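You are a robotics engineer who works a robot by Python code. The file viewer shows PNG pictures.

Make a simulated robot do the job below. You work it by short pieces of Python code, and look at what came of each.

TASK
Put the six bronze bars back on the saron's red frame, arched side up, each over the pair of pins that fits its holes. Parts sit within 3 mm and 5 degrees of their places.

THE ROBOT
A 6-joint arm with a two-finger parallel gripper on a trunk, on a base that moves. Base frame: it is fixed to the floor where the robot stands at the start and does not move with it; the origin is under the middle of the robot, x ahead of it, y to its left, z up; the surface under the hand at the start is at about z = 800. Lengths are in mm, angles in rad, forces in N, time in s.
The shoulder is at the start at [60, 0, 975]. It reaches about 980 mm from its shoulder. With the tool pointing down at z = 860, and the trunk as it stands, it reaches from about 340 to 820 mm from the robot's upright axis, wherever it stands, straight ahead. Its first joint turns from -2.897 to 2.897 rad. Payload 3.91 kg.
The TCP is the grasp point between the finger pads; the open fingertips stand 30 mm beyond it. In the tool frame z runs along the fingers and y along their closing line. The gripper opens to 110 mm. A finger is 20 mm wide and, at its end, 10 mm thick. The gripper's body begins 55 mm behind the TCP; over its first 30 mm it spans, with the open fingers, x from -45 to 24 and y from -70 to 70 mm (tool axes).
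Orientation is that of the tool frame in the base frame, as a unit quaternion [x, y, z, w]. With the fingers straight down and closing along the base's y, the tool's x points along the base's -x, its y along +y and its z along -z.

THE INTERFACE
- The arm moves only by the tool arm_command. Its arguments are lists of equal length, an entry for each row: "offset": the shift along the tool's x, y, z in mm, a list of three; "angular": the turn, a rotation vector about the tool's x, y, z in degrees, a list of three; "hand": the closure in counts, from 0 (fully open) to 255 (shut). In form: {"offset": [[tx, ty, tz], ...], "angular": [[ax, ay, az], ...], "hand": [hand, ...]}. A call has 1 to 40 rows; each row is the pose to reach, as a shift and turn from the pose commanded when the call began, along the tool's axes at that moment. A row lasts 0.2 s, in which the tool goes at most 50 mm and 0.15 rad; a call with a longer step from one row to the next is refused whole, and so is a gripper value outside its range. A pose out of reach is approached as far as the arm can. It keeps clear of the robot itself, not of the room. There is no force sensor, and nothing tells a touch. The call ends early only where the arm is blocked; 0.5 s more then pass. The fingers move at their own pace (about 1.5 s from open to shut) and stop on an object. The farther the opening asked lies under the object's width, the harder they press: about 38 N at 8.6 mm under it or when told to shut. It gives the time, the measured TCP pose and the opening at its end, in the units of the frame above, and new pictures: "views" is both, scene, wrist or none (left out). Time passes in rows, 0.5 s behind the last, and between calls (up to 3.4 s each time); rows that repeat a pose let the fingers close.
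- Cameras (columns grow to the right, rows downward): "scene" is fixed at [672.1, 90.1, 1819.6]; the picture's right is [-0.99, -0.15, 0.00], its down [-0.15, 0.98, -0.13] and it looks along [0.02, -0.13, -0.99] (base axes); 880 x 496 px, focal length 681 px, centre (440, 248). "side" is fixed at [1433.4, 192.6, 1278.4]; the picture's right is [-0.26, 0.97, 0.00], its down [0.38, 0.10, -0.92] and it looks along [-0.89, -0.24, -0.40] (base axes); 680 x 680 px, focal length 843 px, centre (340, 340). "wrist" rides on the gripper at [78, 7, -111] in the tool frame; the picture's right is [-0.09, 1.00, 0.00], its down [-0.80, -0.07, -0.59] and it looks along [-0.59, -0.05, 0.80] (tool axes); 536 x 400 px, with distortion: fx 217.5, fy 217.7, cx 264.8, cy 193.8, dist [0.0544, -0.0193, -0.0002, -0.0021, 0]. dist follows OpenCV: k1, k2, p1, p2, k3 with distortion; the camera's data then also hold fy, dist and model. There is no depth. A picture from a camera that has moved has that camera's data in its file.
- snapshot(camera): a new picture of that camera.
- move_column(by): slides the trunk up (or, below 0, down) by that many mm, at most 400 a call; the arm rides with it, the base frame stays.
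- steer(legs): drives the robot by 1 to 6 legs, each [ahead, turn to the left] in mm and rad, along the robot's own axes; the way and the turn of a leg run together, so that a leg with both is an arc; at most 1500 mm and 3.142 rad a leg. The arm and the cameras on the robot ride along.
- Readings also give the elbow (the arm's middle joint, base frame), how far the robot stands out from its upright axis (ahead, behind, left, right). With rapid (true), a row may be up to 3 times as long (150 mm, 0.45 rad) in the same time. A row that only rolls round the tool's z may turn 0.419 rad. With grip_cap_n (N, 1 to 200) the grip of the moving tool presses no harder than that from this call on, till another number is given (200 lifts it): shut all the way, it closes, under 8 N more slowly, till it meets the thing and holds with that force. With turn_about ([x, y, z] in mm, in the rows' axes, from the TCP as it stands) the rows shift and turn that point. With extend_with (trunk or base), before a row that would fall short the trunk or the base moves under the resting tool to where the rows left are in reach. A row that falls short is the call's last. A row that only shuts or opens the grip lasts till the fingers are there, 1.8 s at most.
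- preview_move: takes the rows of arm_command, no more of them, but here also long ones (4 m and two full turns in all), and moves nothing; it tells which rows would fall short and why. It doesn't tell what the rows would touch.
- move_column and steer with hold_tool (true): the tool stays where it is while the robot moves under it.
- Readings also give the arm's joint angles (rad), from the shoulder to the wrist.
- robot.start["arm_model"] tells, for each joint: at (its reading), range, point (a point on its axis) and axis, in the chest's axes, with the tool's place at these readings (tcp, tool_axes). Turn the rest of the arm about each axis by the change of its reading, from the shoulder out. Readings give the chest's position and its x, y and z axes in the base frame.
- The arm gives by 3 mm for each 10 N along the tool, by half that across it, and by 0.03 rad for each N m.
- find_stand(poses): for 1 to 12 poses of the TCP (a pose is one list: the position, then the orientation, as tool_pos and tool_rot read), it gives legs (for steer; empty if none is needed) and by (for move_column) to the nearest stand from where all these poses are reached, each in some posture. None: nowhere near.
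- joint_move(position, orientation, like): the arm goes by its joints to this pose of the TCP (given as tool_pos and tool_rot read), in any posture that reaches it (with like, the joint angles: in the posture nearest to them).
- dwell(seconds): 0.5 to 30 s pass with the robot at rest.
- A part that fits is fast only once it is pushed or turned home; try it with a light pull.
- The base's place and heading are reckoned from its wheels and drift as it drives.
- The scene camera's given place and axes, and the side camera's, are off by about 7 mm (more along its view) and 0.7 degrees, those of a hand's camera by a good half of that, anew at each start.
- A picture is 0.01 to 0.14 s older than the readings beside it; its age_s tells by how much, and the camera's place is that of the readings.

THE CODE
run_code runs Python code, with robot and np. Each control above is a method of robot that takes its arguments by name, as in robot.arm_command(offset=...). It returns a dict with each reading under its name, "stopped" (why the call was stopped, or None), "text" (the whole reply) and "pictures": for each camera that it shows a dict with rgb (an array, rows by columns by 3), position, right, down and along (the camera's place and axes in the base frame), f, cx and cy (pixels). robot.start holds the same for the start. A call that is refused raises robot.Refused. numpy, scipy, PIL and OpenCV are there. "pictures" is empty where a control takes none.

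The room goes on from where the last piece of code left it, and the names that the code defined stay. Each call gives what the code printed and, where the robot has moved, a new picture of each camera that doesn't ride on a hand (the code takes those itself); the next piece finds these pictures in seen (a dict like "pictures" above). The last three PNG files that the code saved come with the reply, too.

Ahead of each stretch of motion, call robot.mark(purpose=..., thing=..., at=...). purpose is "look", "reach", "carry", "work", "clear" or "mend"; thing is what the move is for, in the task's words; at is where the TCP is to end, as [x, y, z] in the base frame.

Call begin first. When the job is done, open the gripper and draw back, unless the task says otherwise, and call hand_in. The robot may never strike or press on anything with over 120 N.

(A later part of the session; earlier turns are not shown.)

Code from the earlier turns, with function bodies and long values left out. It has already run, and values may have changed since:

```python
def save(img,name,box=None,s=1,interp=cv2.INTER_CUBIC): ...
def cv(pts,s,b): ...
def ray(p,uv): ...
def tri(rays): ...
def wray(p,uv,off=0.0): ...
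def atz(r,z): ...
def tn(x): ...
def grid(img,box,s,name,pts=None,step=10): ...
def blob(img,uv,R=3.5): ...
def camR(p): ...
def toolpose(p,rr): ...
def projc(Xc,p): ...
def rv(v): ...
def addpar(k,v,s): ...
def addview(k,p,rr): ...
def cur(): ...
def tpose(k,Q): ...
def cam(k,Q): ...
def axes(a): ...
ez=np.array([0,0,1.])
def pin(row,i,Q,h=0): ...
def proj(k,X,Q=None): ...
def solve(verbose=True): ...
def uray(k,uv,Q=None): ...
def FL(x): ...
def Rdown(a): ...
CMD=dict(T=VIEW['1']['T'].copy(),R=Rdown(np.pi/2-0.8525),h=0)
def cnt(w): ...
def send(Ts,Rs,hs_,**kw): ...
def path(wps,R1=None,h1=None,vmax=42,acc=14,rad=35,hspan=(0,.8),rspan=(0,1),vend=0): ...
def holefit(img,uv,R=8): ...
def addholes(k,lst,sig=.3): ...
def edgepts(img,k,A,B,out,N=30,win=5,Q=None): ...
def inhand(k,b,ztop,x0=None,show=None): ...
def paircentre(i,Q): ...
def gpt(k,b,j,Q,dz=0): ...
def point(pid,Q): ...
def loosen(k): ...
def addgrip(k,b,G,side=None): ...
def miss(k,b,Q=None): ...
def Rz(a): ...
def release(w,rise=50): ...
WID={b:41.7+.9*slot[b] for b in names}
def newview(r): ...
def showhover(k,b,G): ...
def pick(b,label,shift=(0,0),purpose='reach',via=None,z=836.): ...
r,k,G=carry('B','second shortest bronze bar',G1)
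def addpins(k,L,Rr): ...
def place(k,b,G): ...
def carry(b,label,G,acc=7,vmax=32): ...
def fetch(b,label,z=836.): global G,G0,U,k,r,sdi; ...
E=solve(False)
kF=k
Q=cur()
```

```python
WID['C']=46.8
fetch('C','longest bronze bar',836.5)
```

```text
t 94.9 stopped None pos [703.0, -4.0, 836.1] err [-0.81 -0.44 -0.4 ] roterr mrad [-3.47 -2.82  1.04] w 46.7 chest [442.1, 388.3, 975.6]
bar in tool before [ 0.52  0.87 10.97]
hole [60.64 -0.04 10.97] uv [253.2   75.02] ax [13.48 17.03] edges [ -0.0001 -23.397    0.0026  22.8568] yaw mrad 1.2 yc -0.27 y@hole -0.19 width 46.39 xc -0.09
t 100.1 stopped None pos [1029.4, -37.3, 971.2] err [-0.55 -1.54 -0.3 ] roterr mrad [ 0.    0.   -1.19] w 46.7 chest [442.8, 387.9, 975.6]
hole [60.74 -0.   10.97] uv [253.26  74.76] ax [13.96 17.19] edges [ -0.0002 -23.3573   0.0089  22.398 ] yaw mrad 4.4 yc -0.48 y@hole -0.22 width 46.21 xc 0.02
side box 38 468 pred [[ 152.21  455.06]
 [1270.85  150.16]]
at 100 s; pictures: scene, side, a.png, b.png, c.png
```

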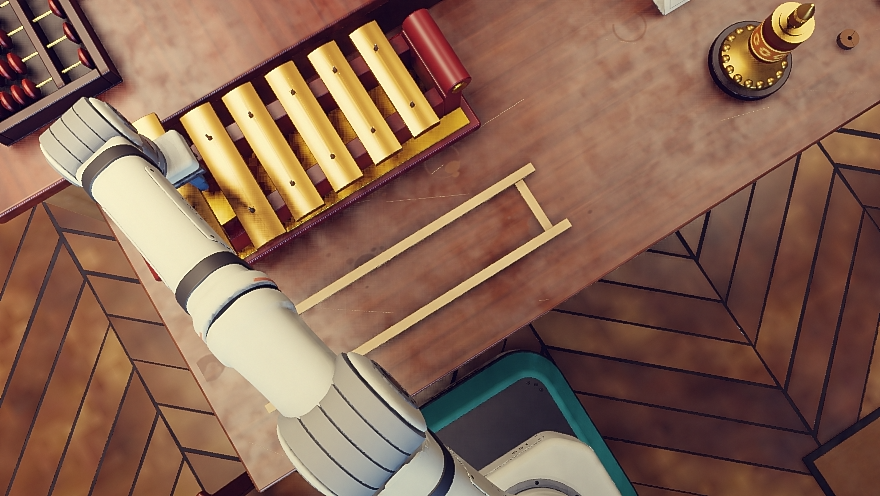

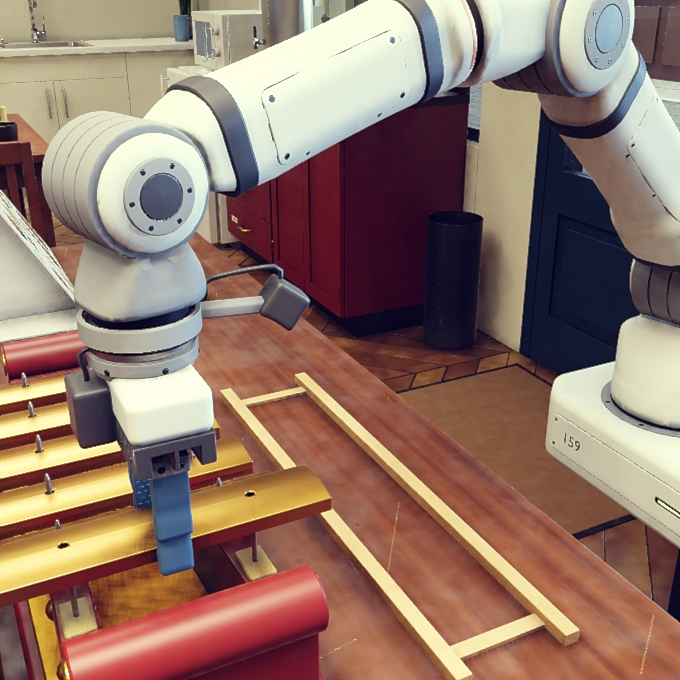

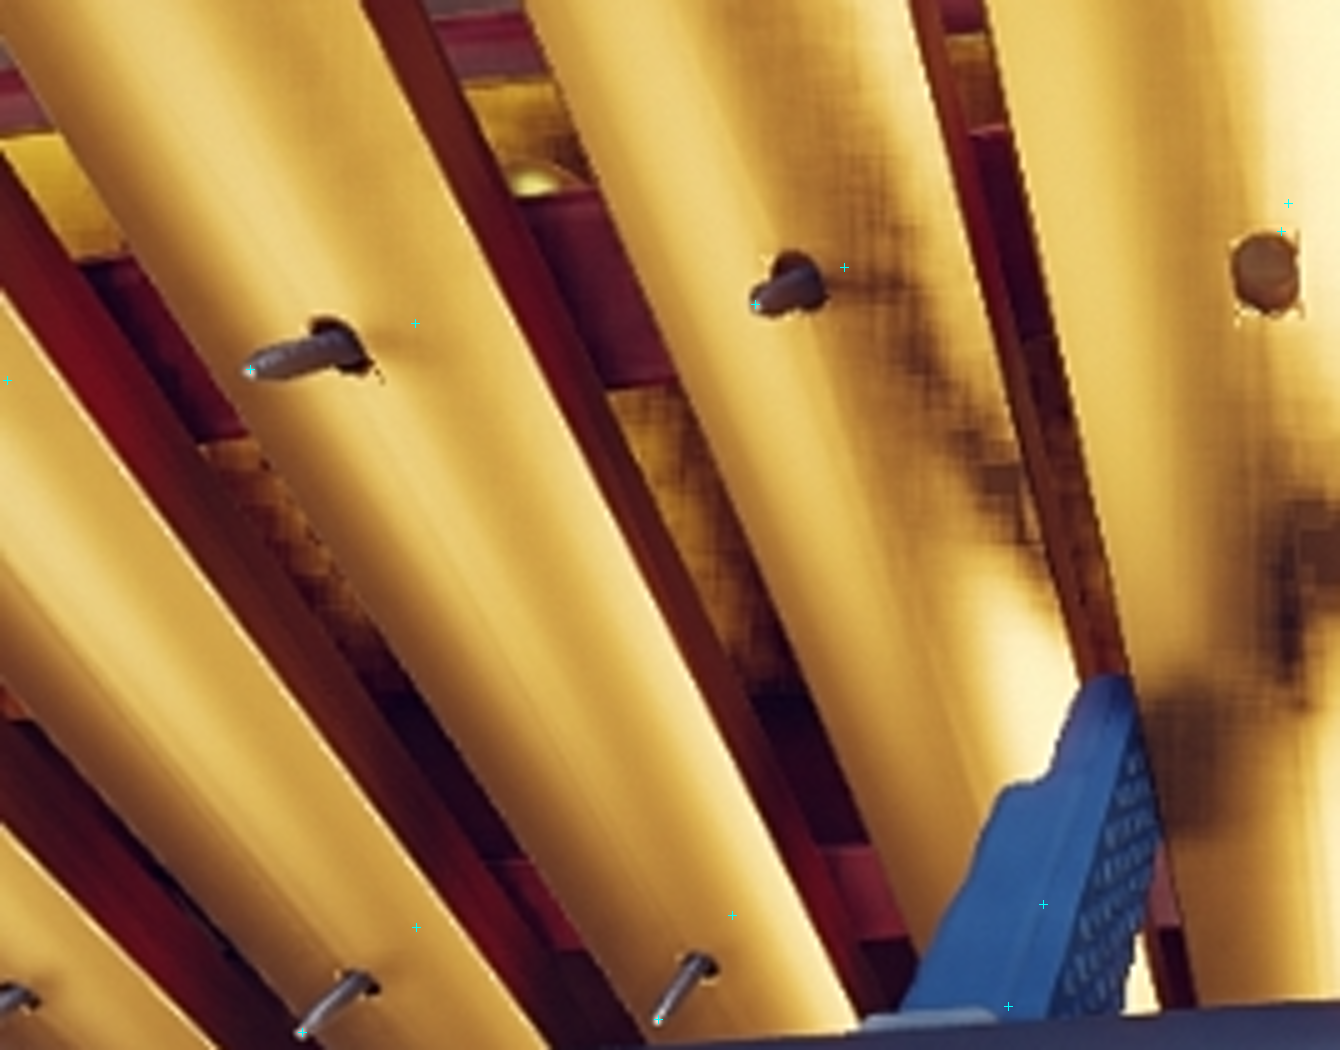

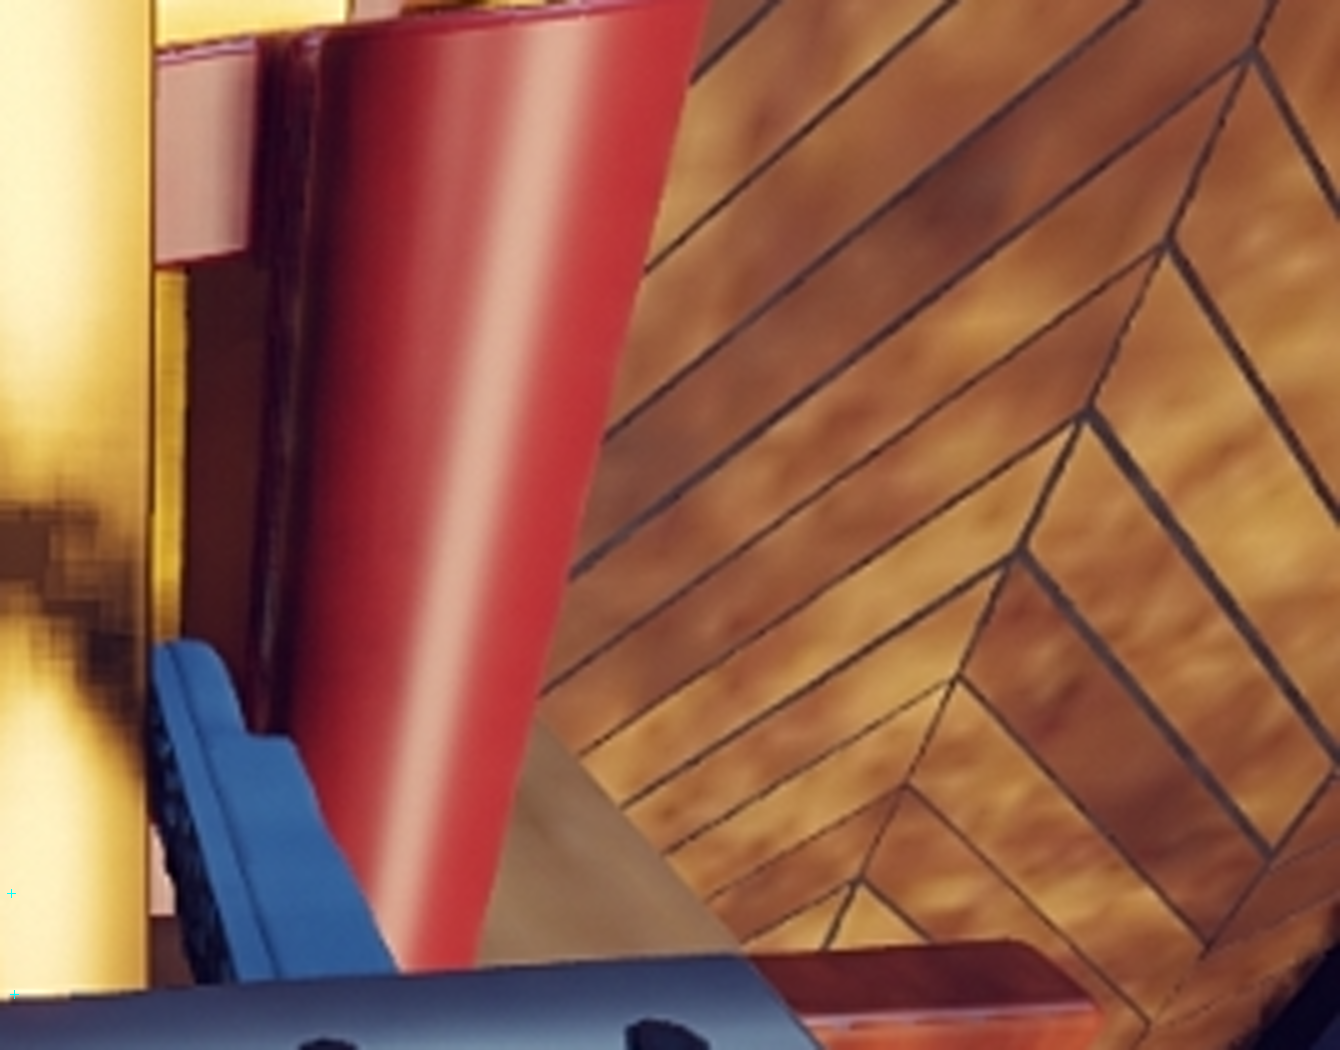

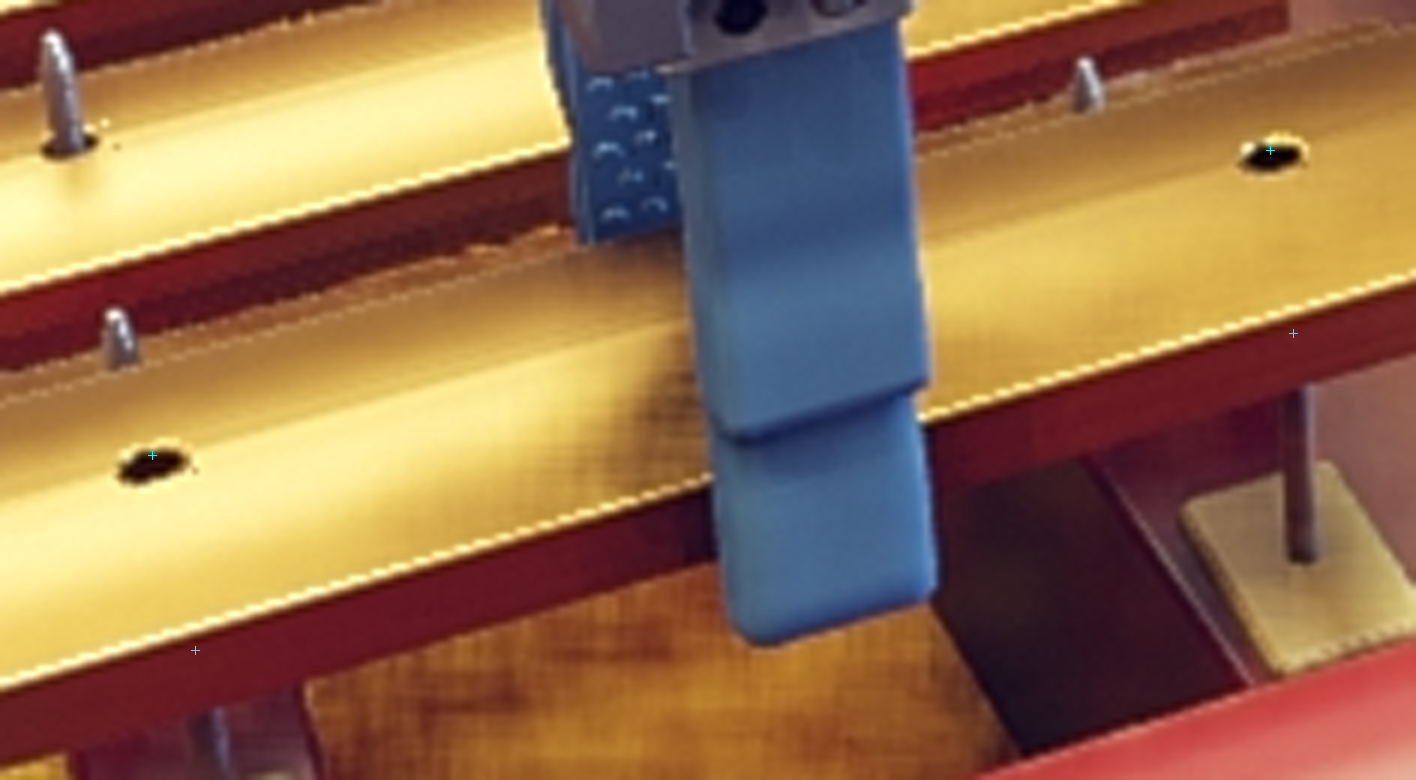

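```python
addpins(k,[('pt',1,3,(248,371)),('pt',1,4,(755,305)),('pt',0,2,(300,1034)),('pt',0,3,(657,1022))],[])
G['yaw']=.001;G['c'][1]=-.25
addgrip(k,'C',G,cv([(153,463),(1273,154)],6,(38,468)))
E=solve(False);print(cur()['frame'],cur()['v'+k],cur()['g'+k],np.abs(E[-7:]).max())
def release(w,rise=50):
    T0=CMD['T'].copy();tt,nn=axes(.72);end=T0+[0,0,170]-nn*270-tt*130
    robot.mark(purpose='clear',thing='bronze bars on the frame',at=end.tolist())
    h=cnt(w+6);Ts,Rs,H=path([T0+[0,0,120],end],h1=h,acc=10,rad=60)
    H=[h if T[2]<T0[2]+65 else int(round(h*max(0,1-(T[2]-T0[2]-65)/70))) for T in Ts]
    return send([T0]*2+Ts,[CMD['R']]*2+Rs,[h]*2+H,views='wrist')
place(k,'C',G)
```

```text
[ 908.46 -141.22    0.72  906.15   30.64   64.01   93.89    5.51] [ 0.    0.02 -0.27  0.    0.    0.  ] [ 0.01 -0.09 11.12  0.   -0.  ] 0.21700405100202147
far t,n,z [-0.9   0.92 39.65] near [-0.93  0.92 40.06] yaw mrad 0.3
corr [  0.08   1.29 -39.85]
t 102.4 stopped None pos [1029.3, -35.3, 931.8] err [-0.73 -0.83  0.75] roterr mrad [ 0.    0.   -0.91] w 46.7 chest [442.9, 387.9, 975.6]
hole [60.39 -0.27 10.97] uv [252.85  75.62] ax [14.29 18.67] edges [ -0.0016 -23.2399   0.0098  22.3091] yaw mrad 4.1 yc -0.47 y@hole -0.22 width 46.12 xc -0.34
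ok True
t 107.1 stopped None pos [754.2, 83.9, 1101.0] err [-0.06  1.1  -0.05] roterr mrad [-1.65 -3.64 -0.91] w 109.9 chest [442.1, 388.5, 975.6]
at 107 s; pictures: scene, side, b.png, a.png
```

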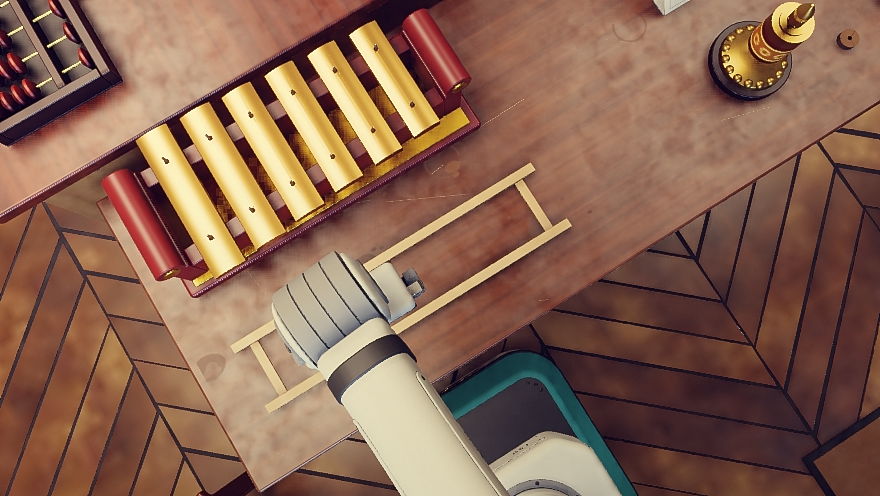

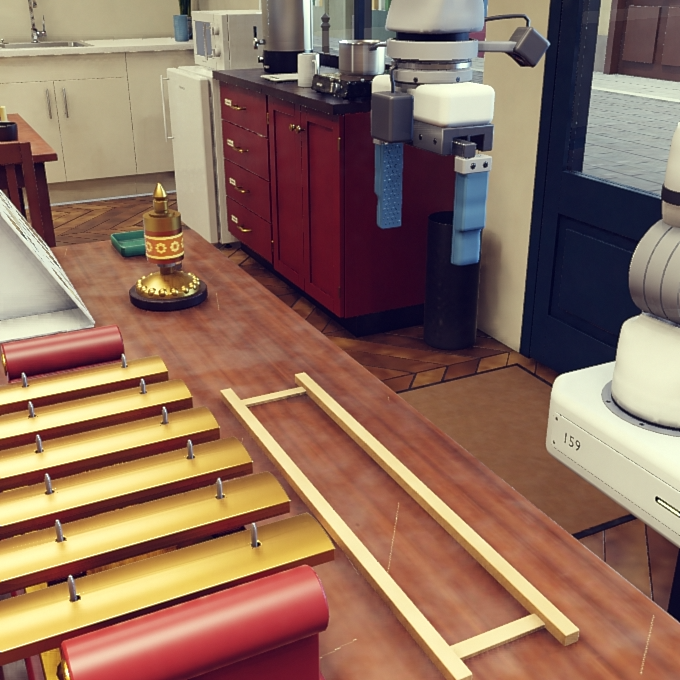

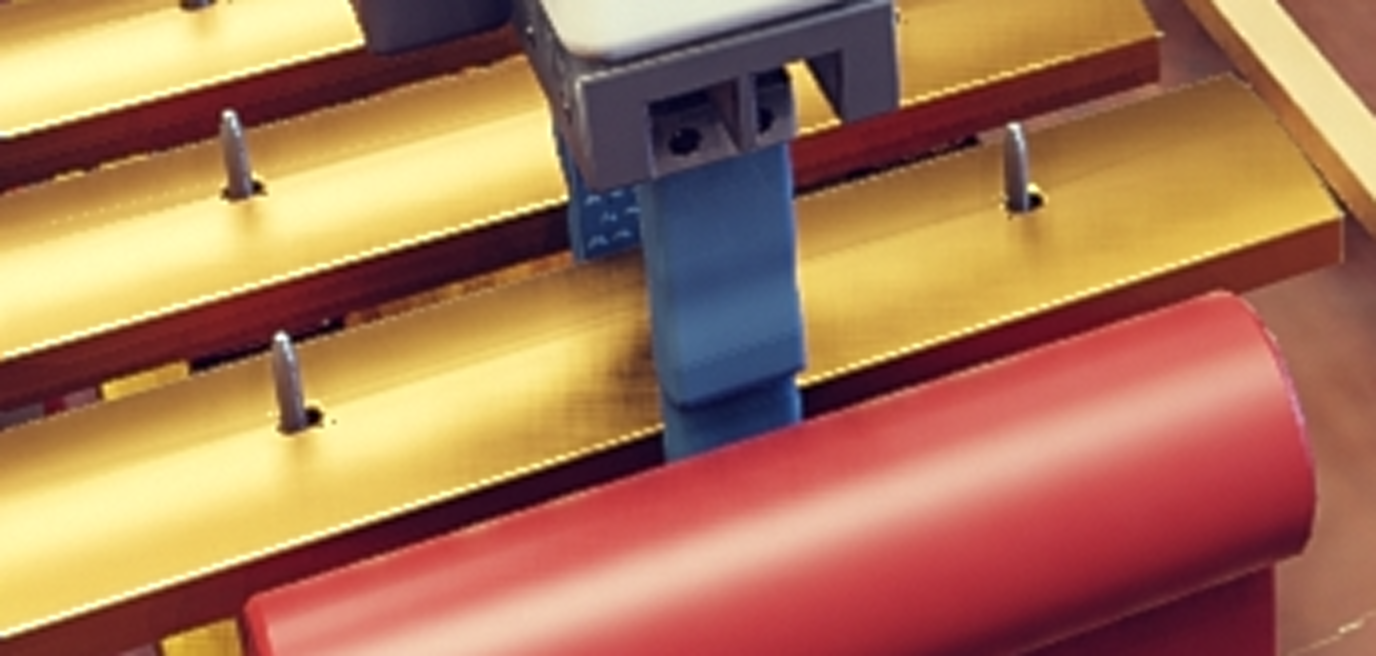

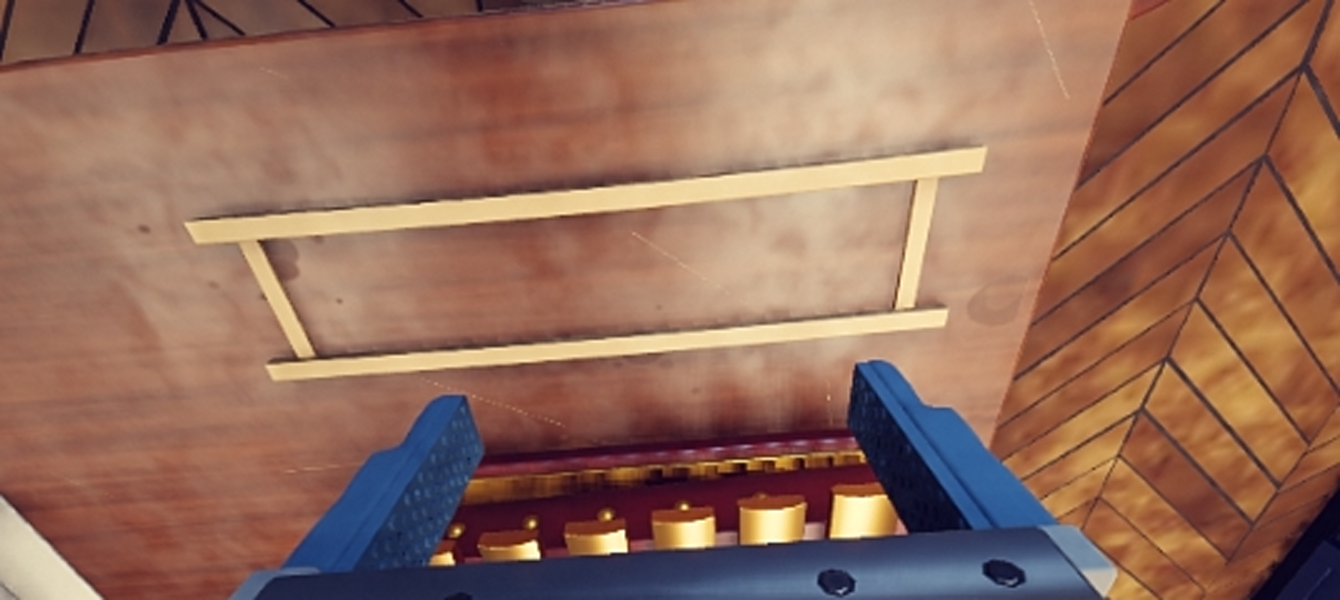

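```python
Q=cur();tt,nn=axes(Q['frame'][2])
pts=[];cor=[]
for i in range(6):
    th=Q['barz'][0]+Q['barz'][1]*(i-2.5)-811
    pts+=[pin(j,i,Q,th) for j in(0,1)]+[pin(j,i,Q,30.6) for j in (0,1)]
    c=paircentre(i,Q)
    cor+=[c+tt*sy*(41.3+i)/2+nn*sx*(85+5*i)+ez*(th-5.3) for sx in(1,-1) for sy in(1,-1)]
grid(seen['side']['rgb'],(0,330,350,680),4,'a.png',[proj('side',x) for x in pts+cor])
grid(seen['scene']['rgb'],(90,0,500,310),3.5,'b.png',[proj('scene',x) for x in cor])
```

```text
at 107 s; pictures: a.png, b.png
```

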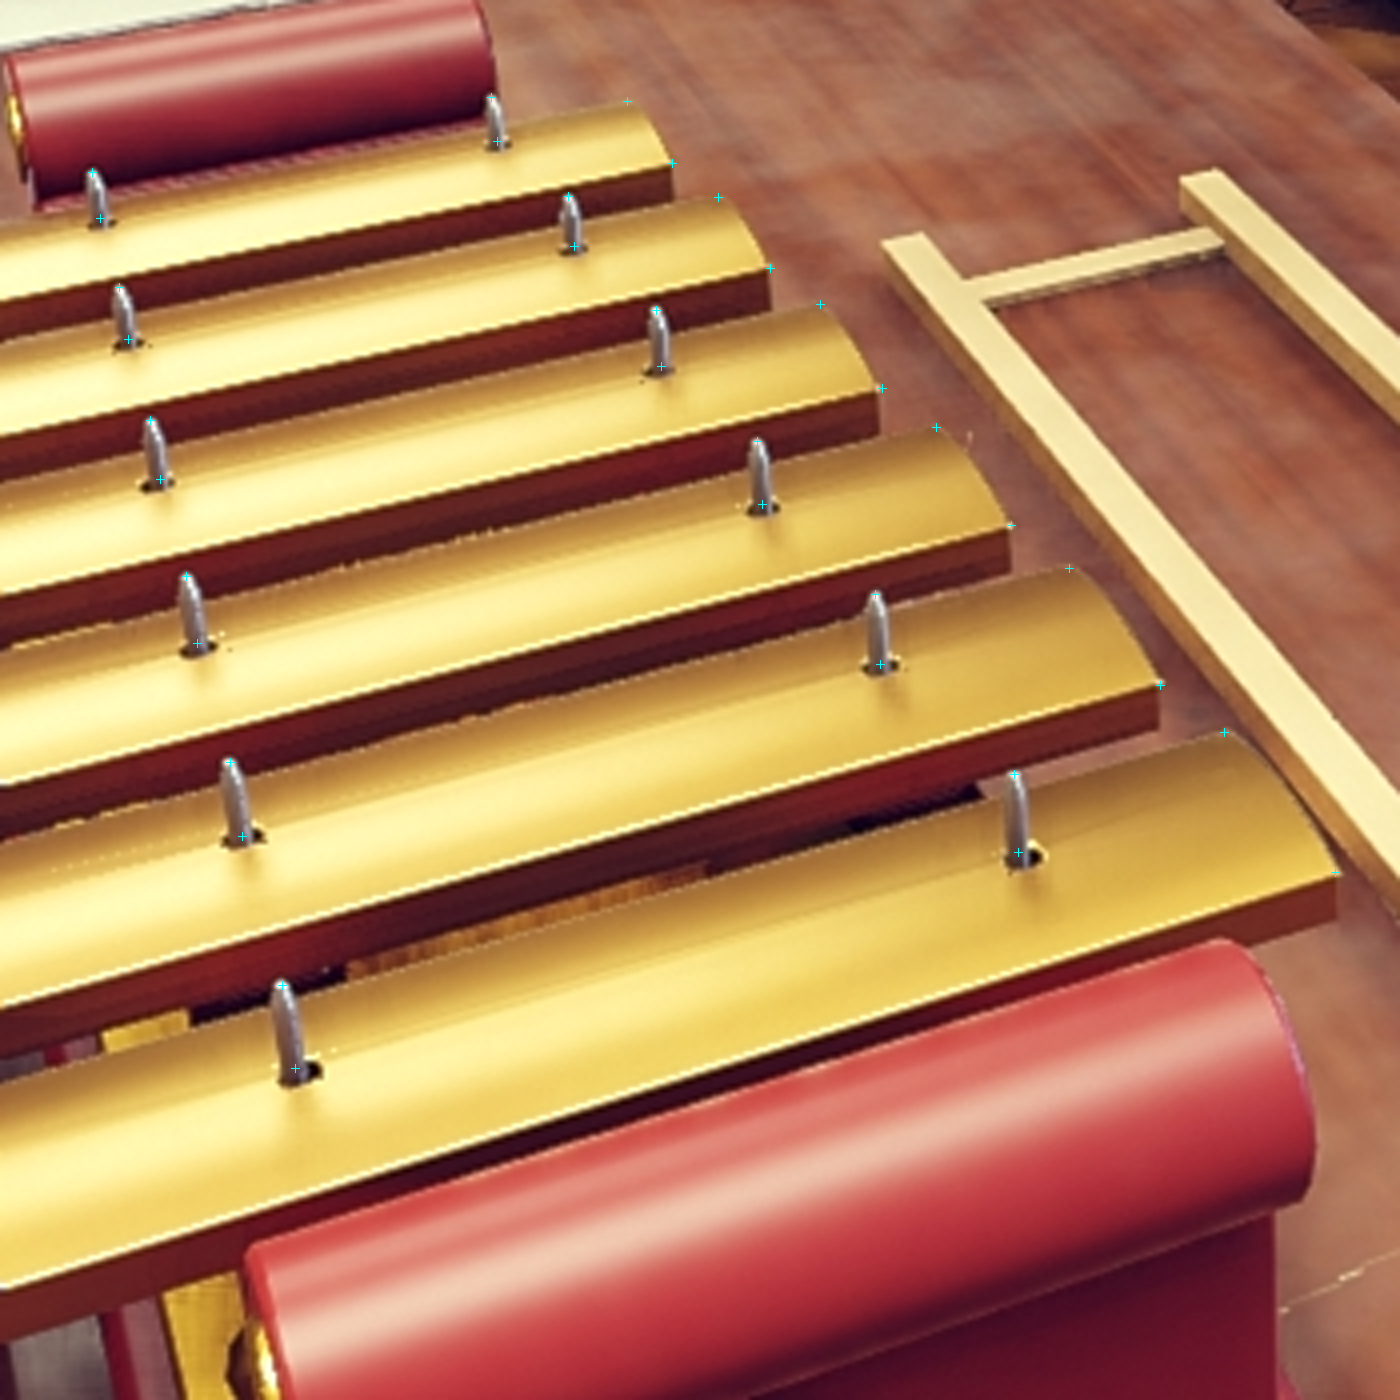

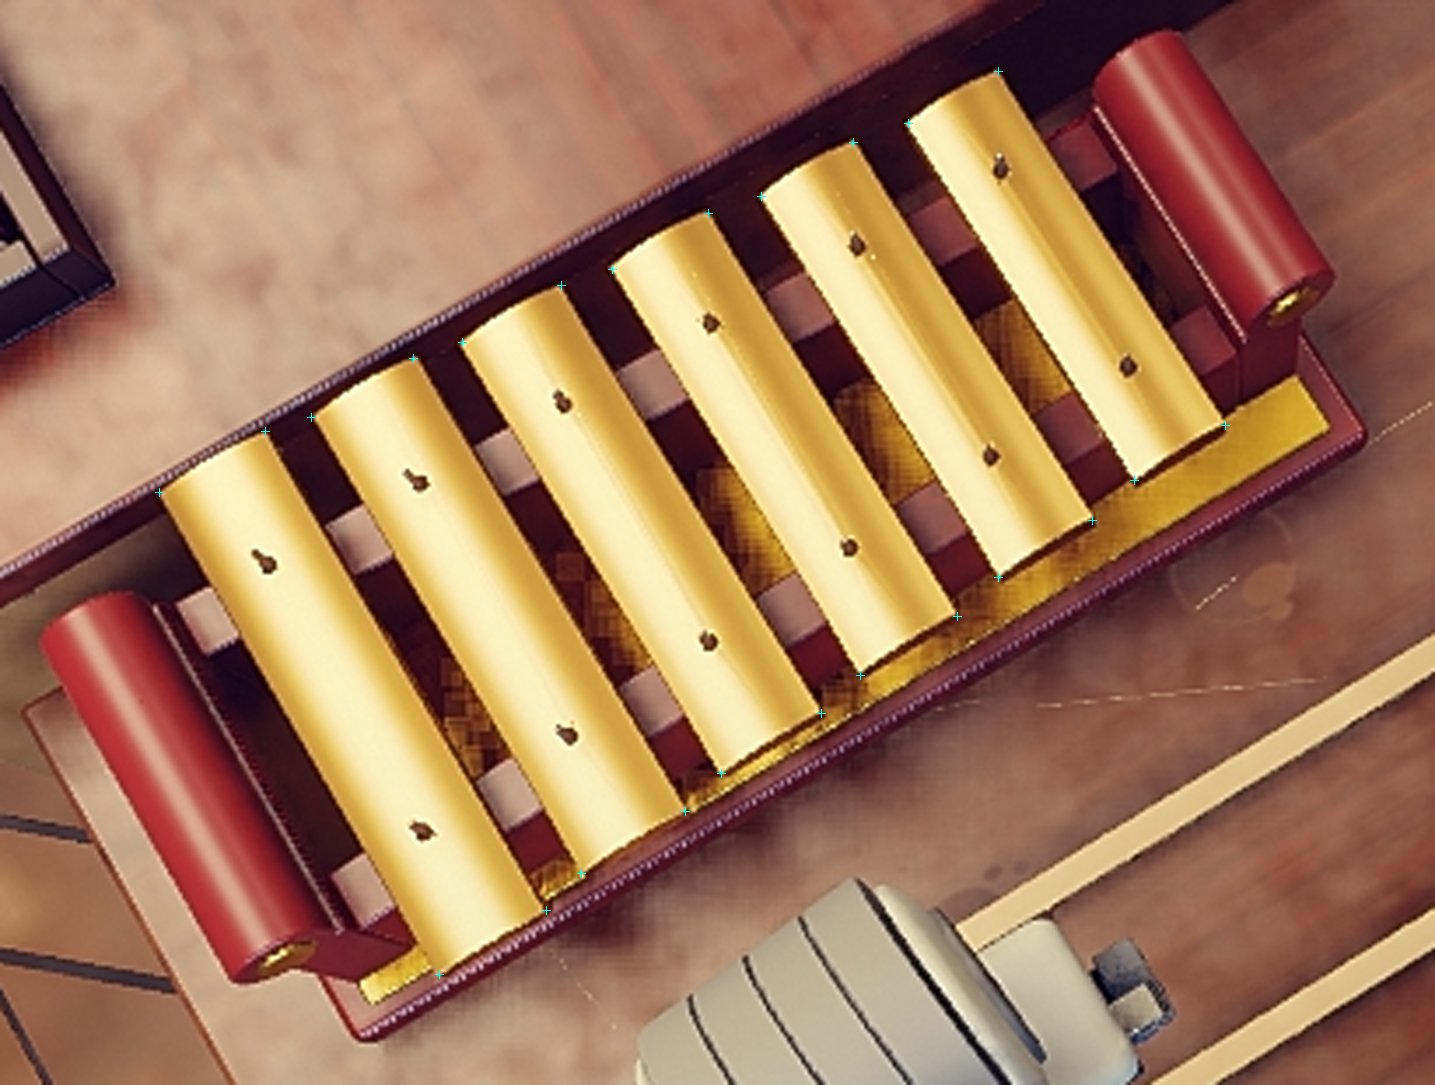

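Request:
hand_in()

```text
Handed in.
```

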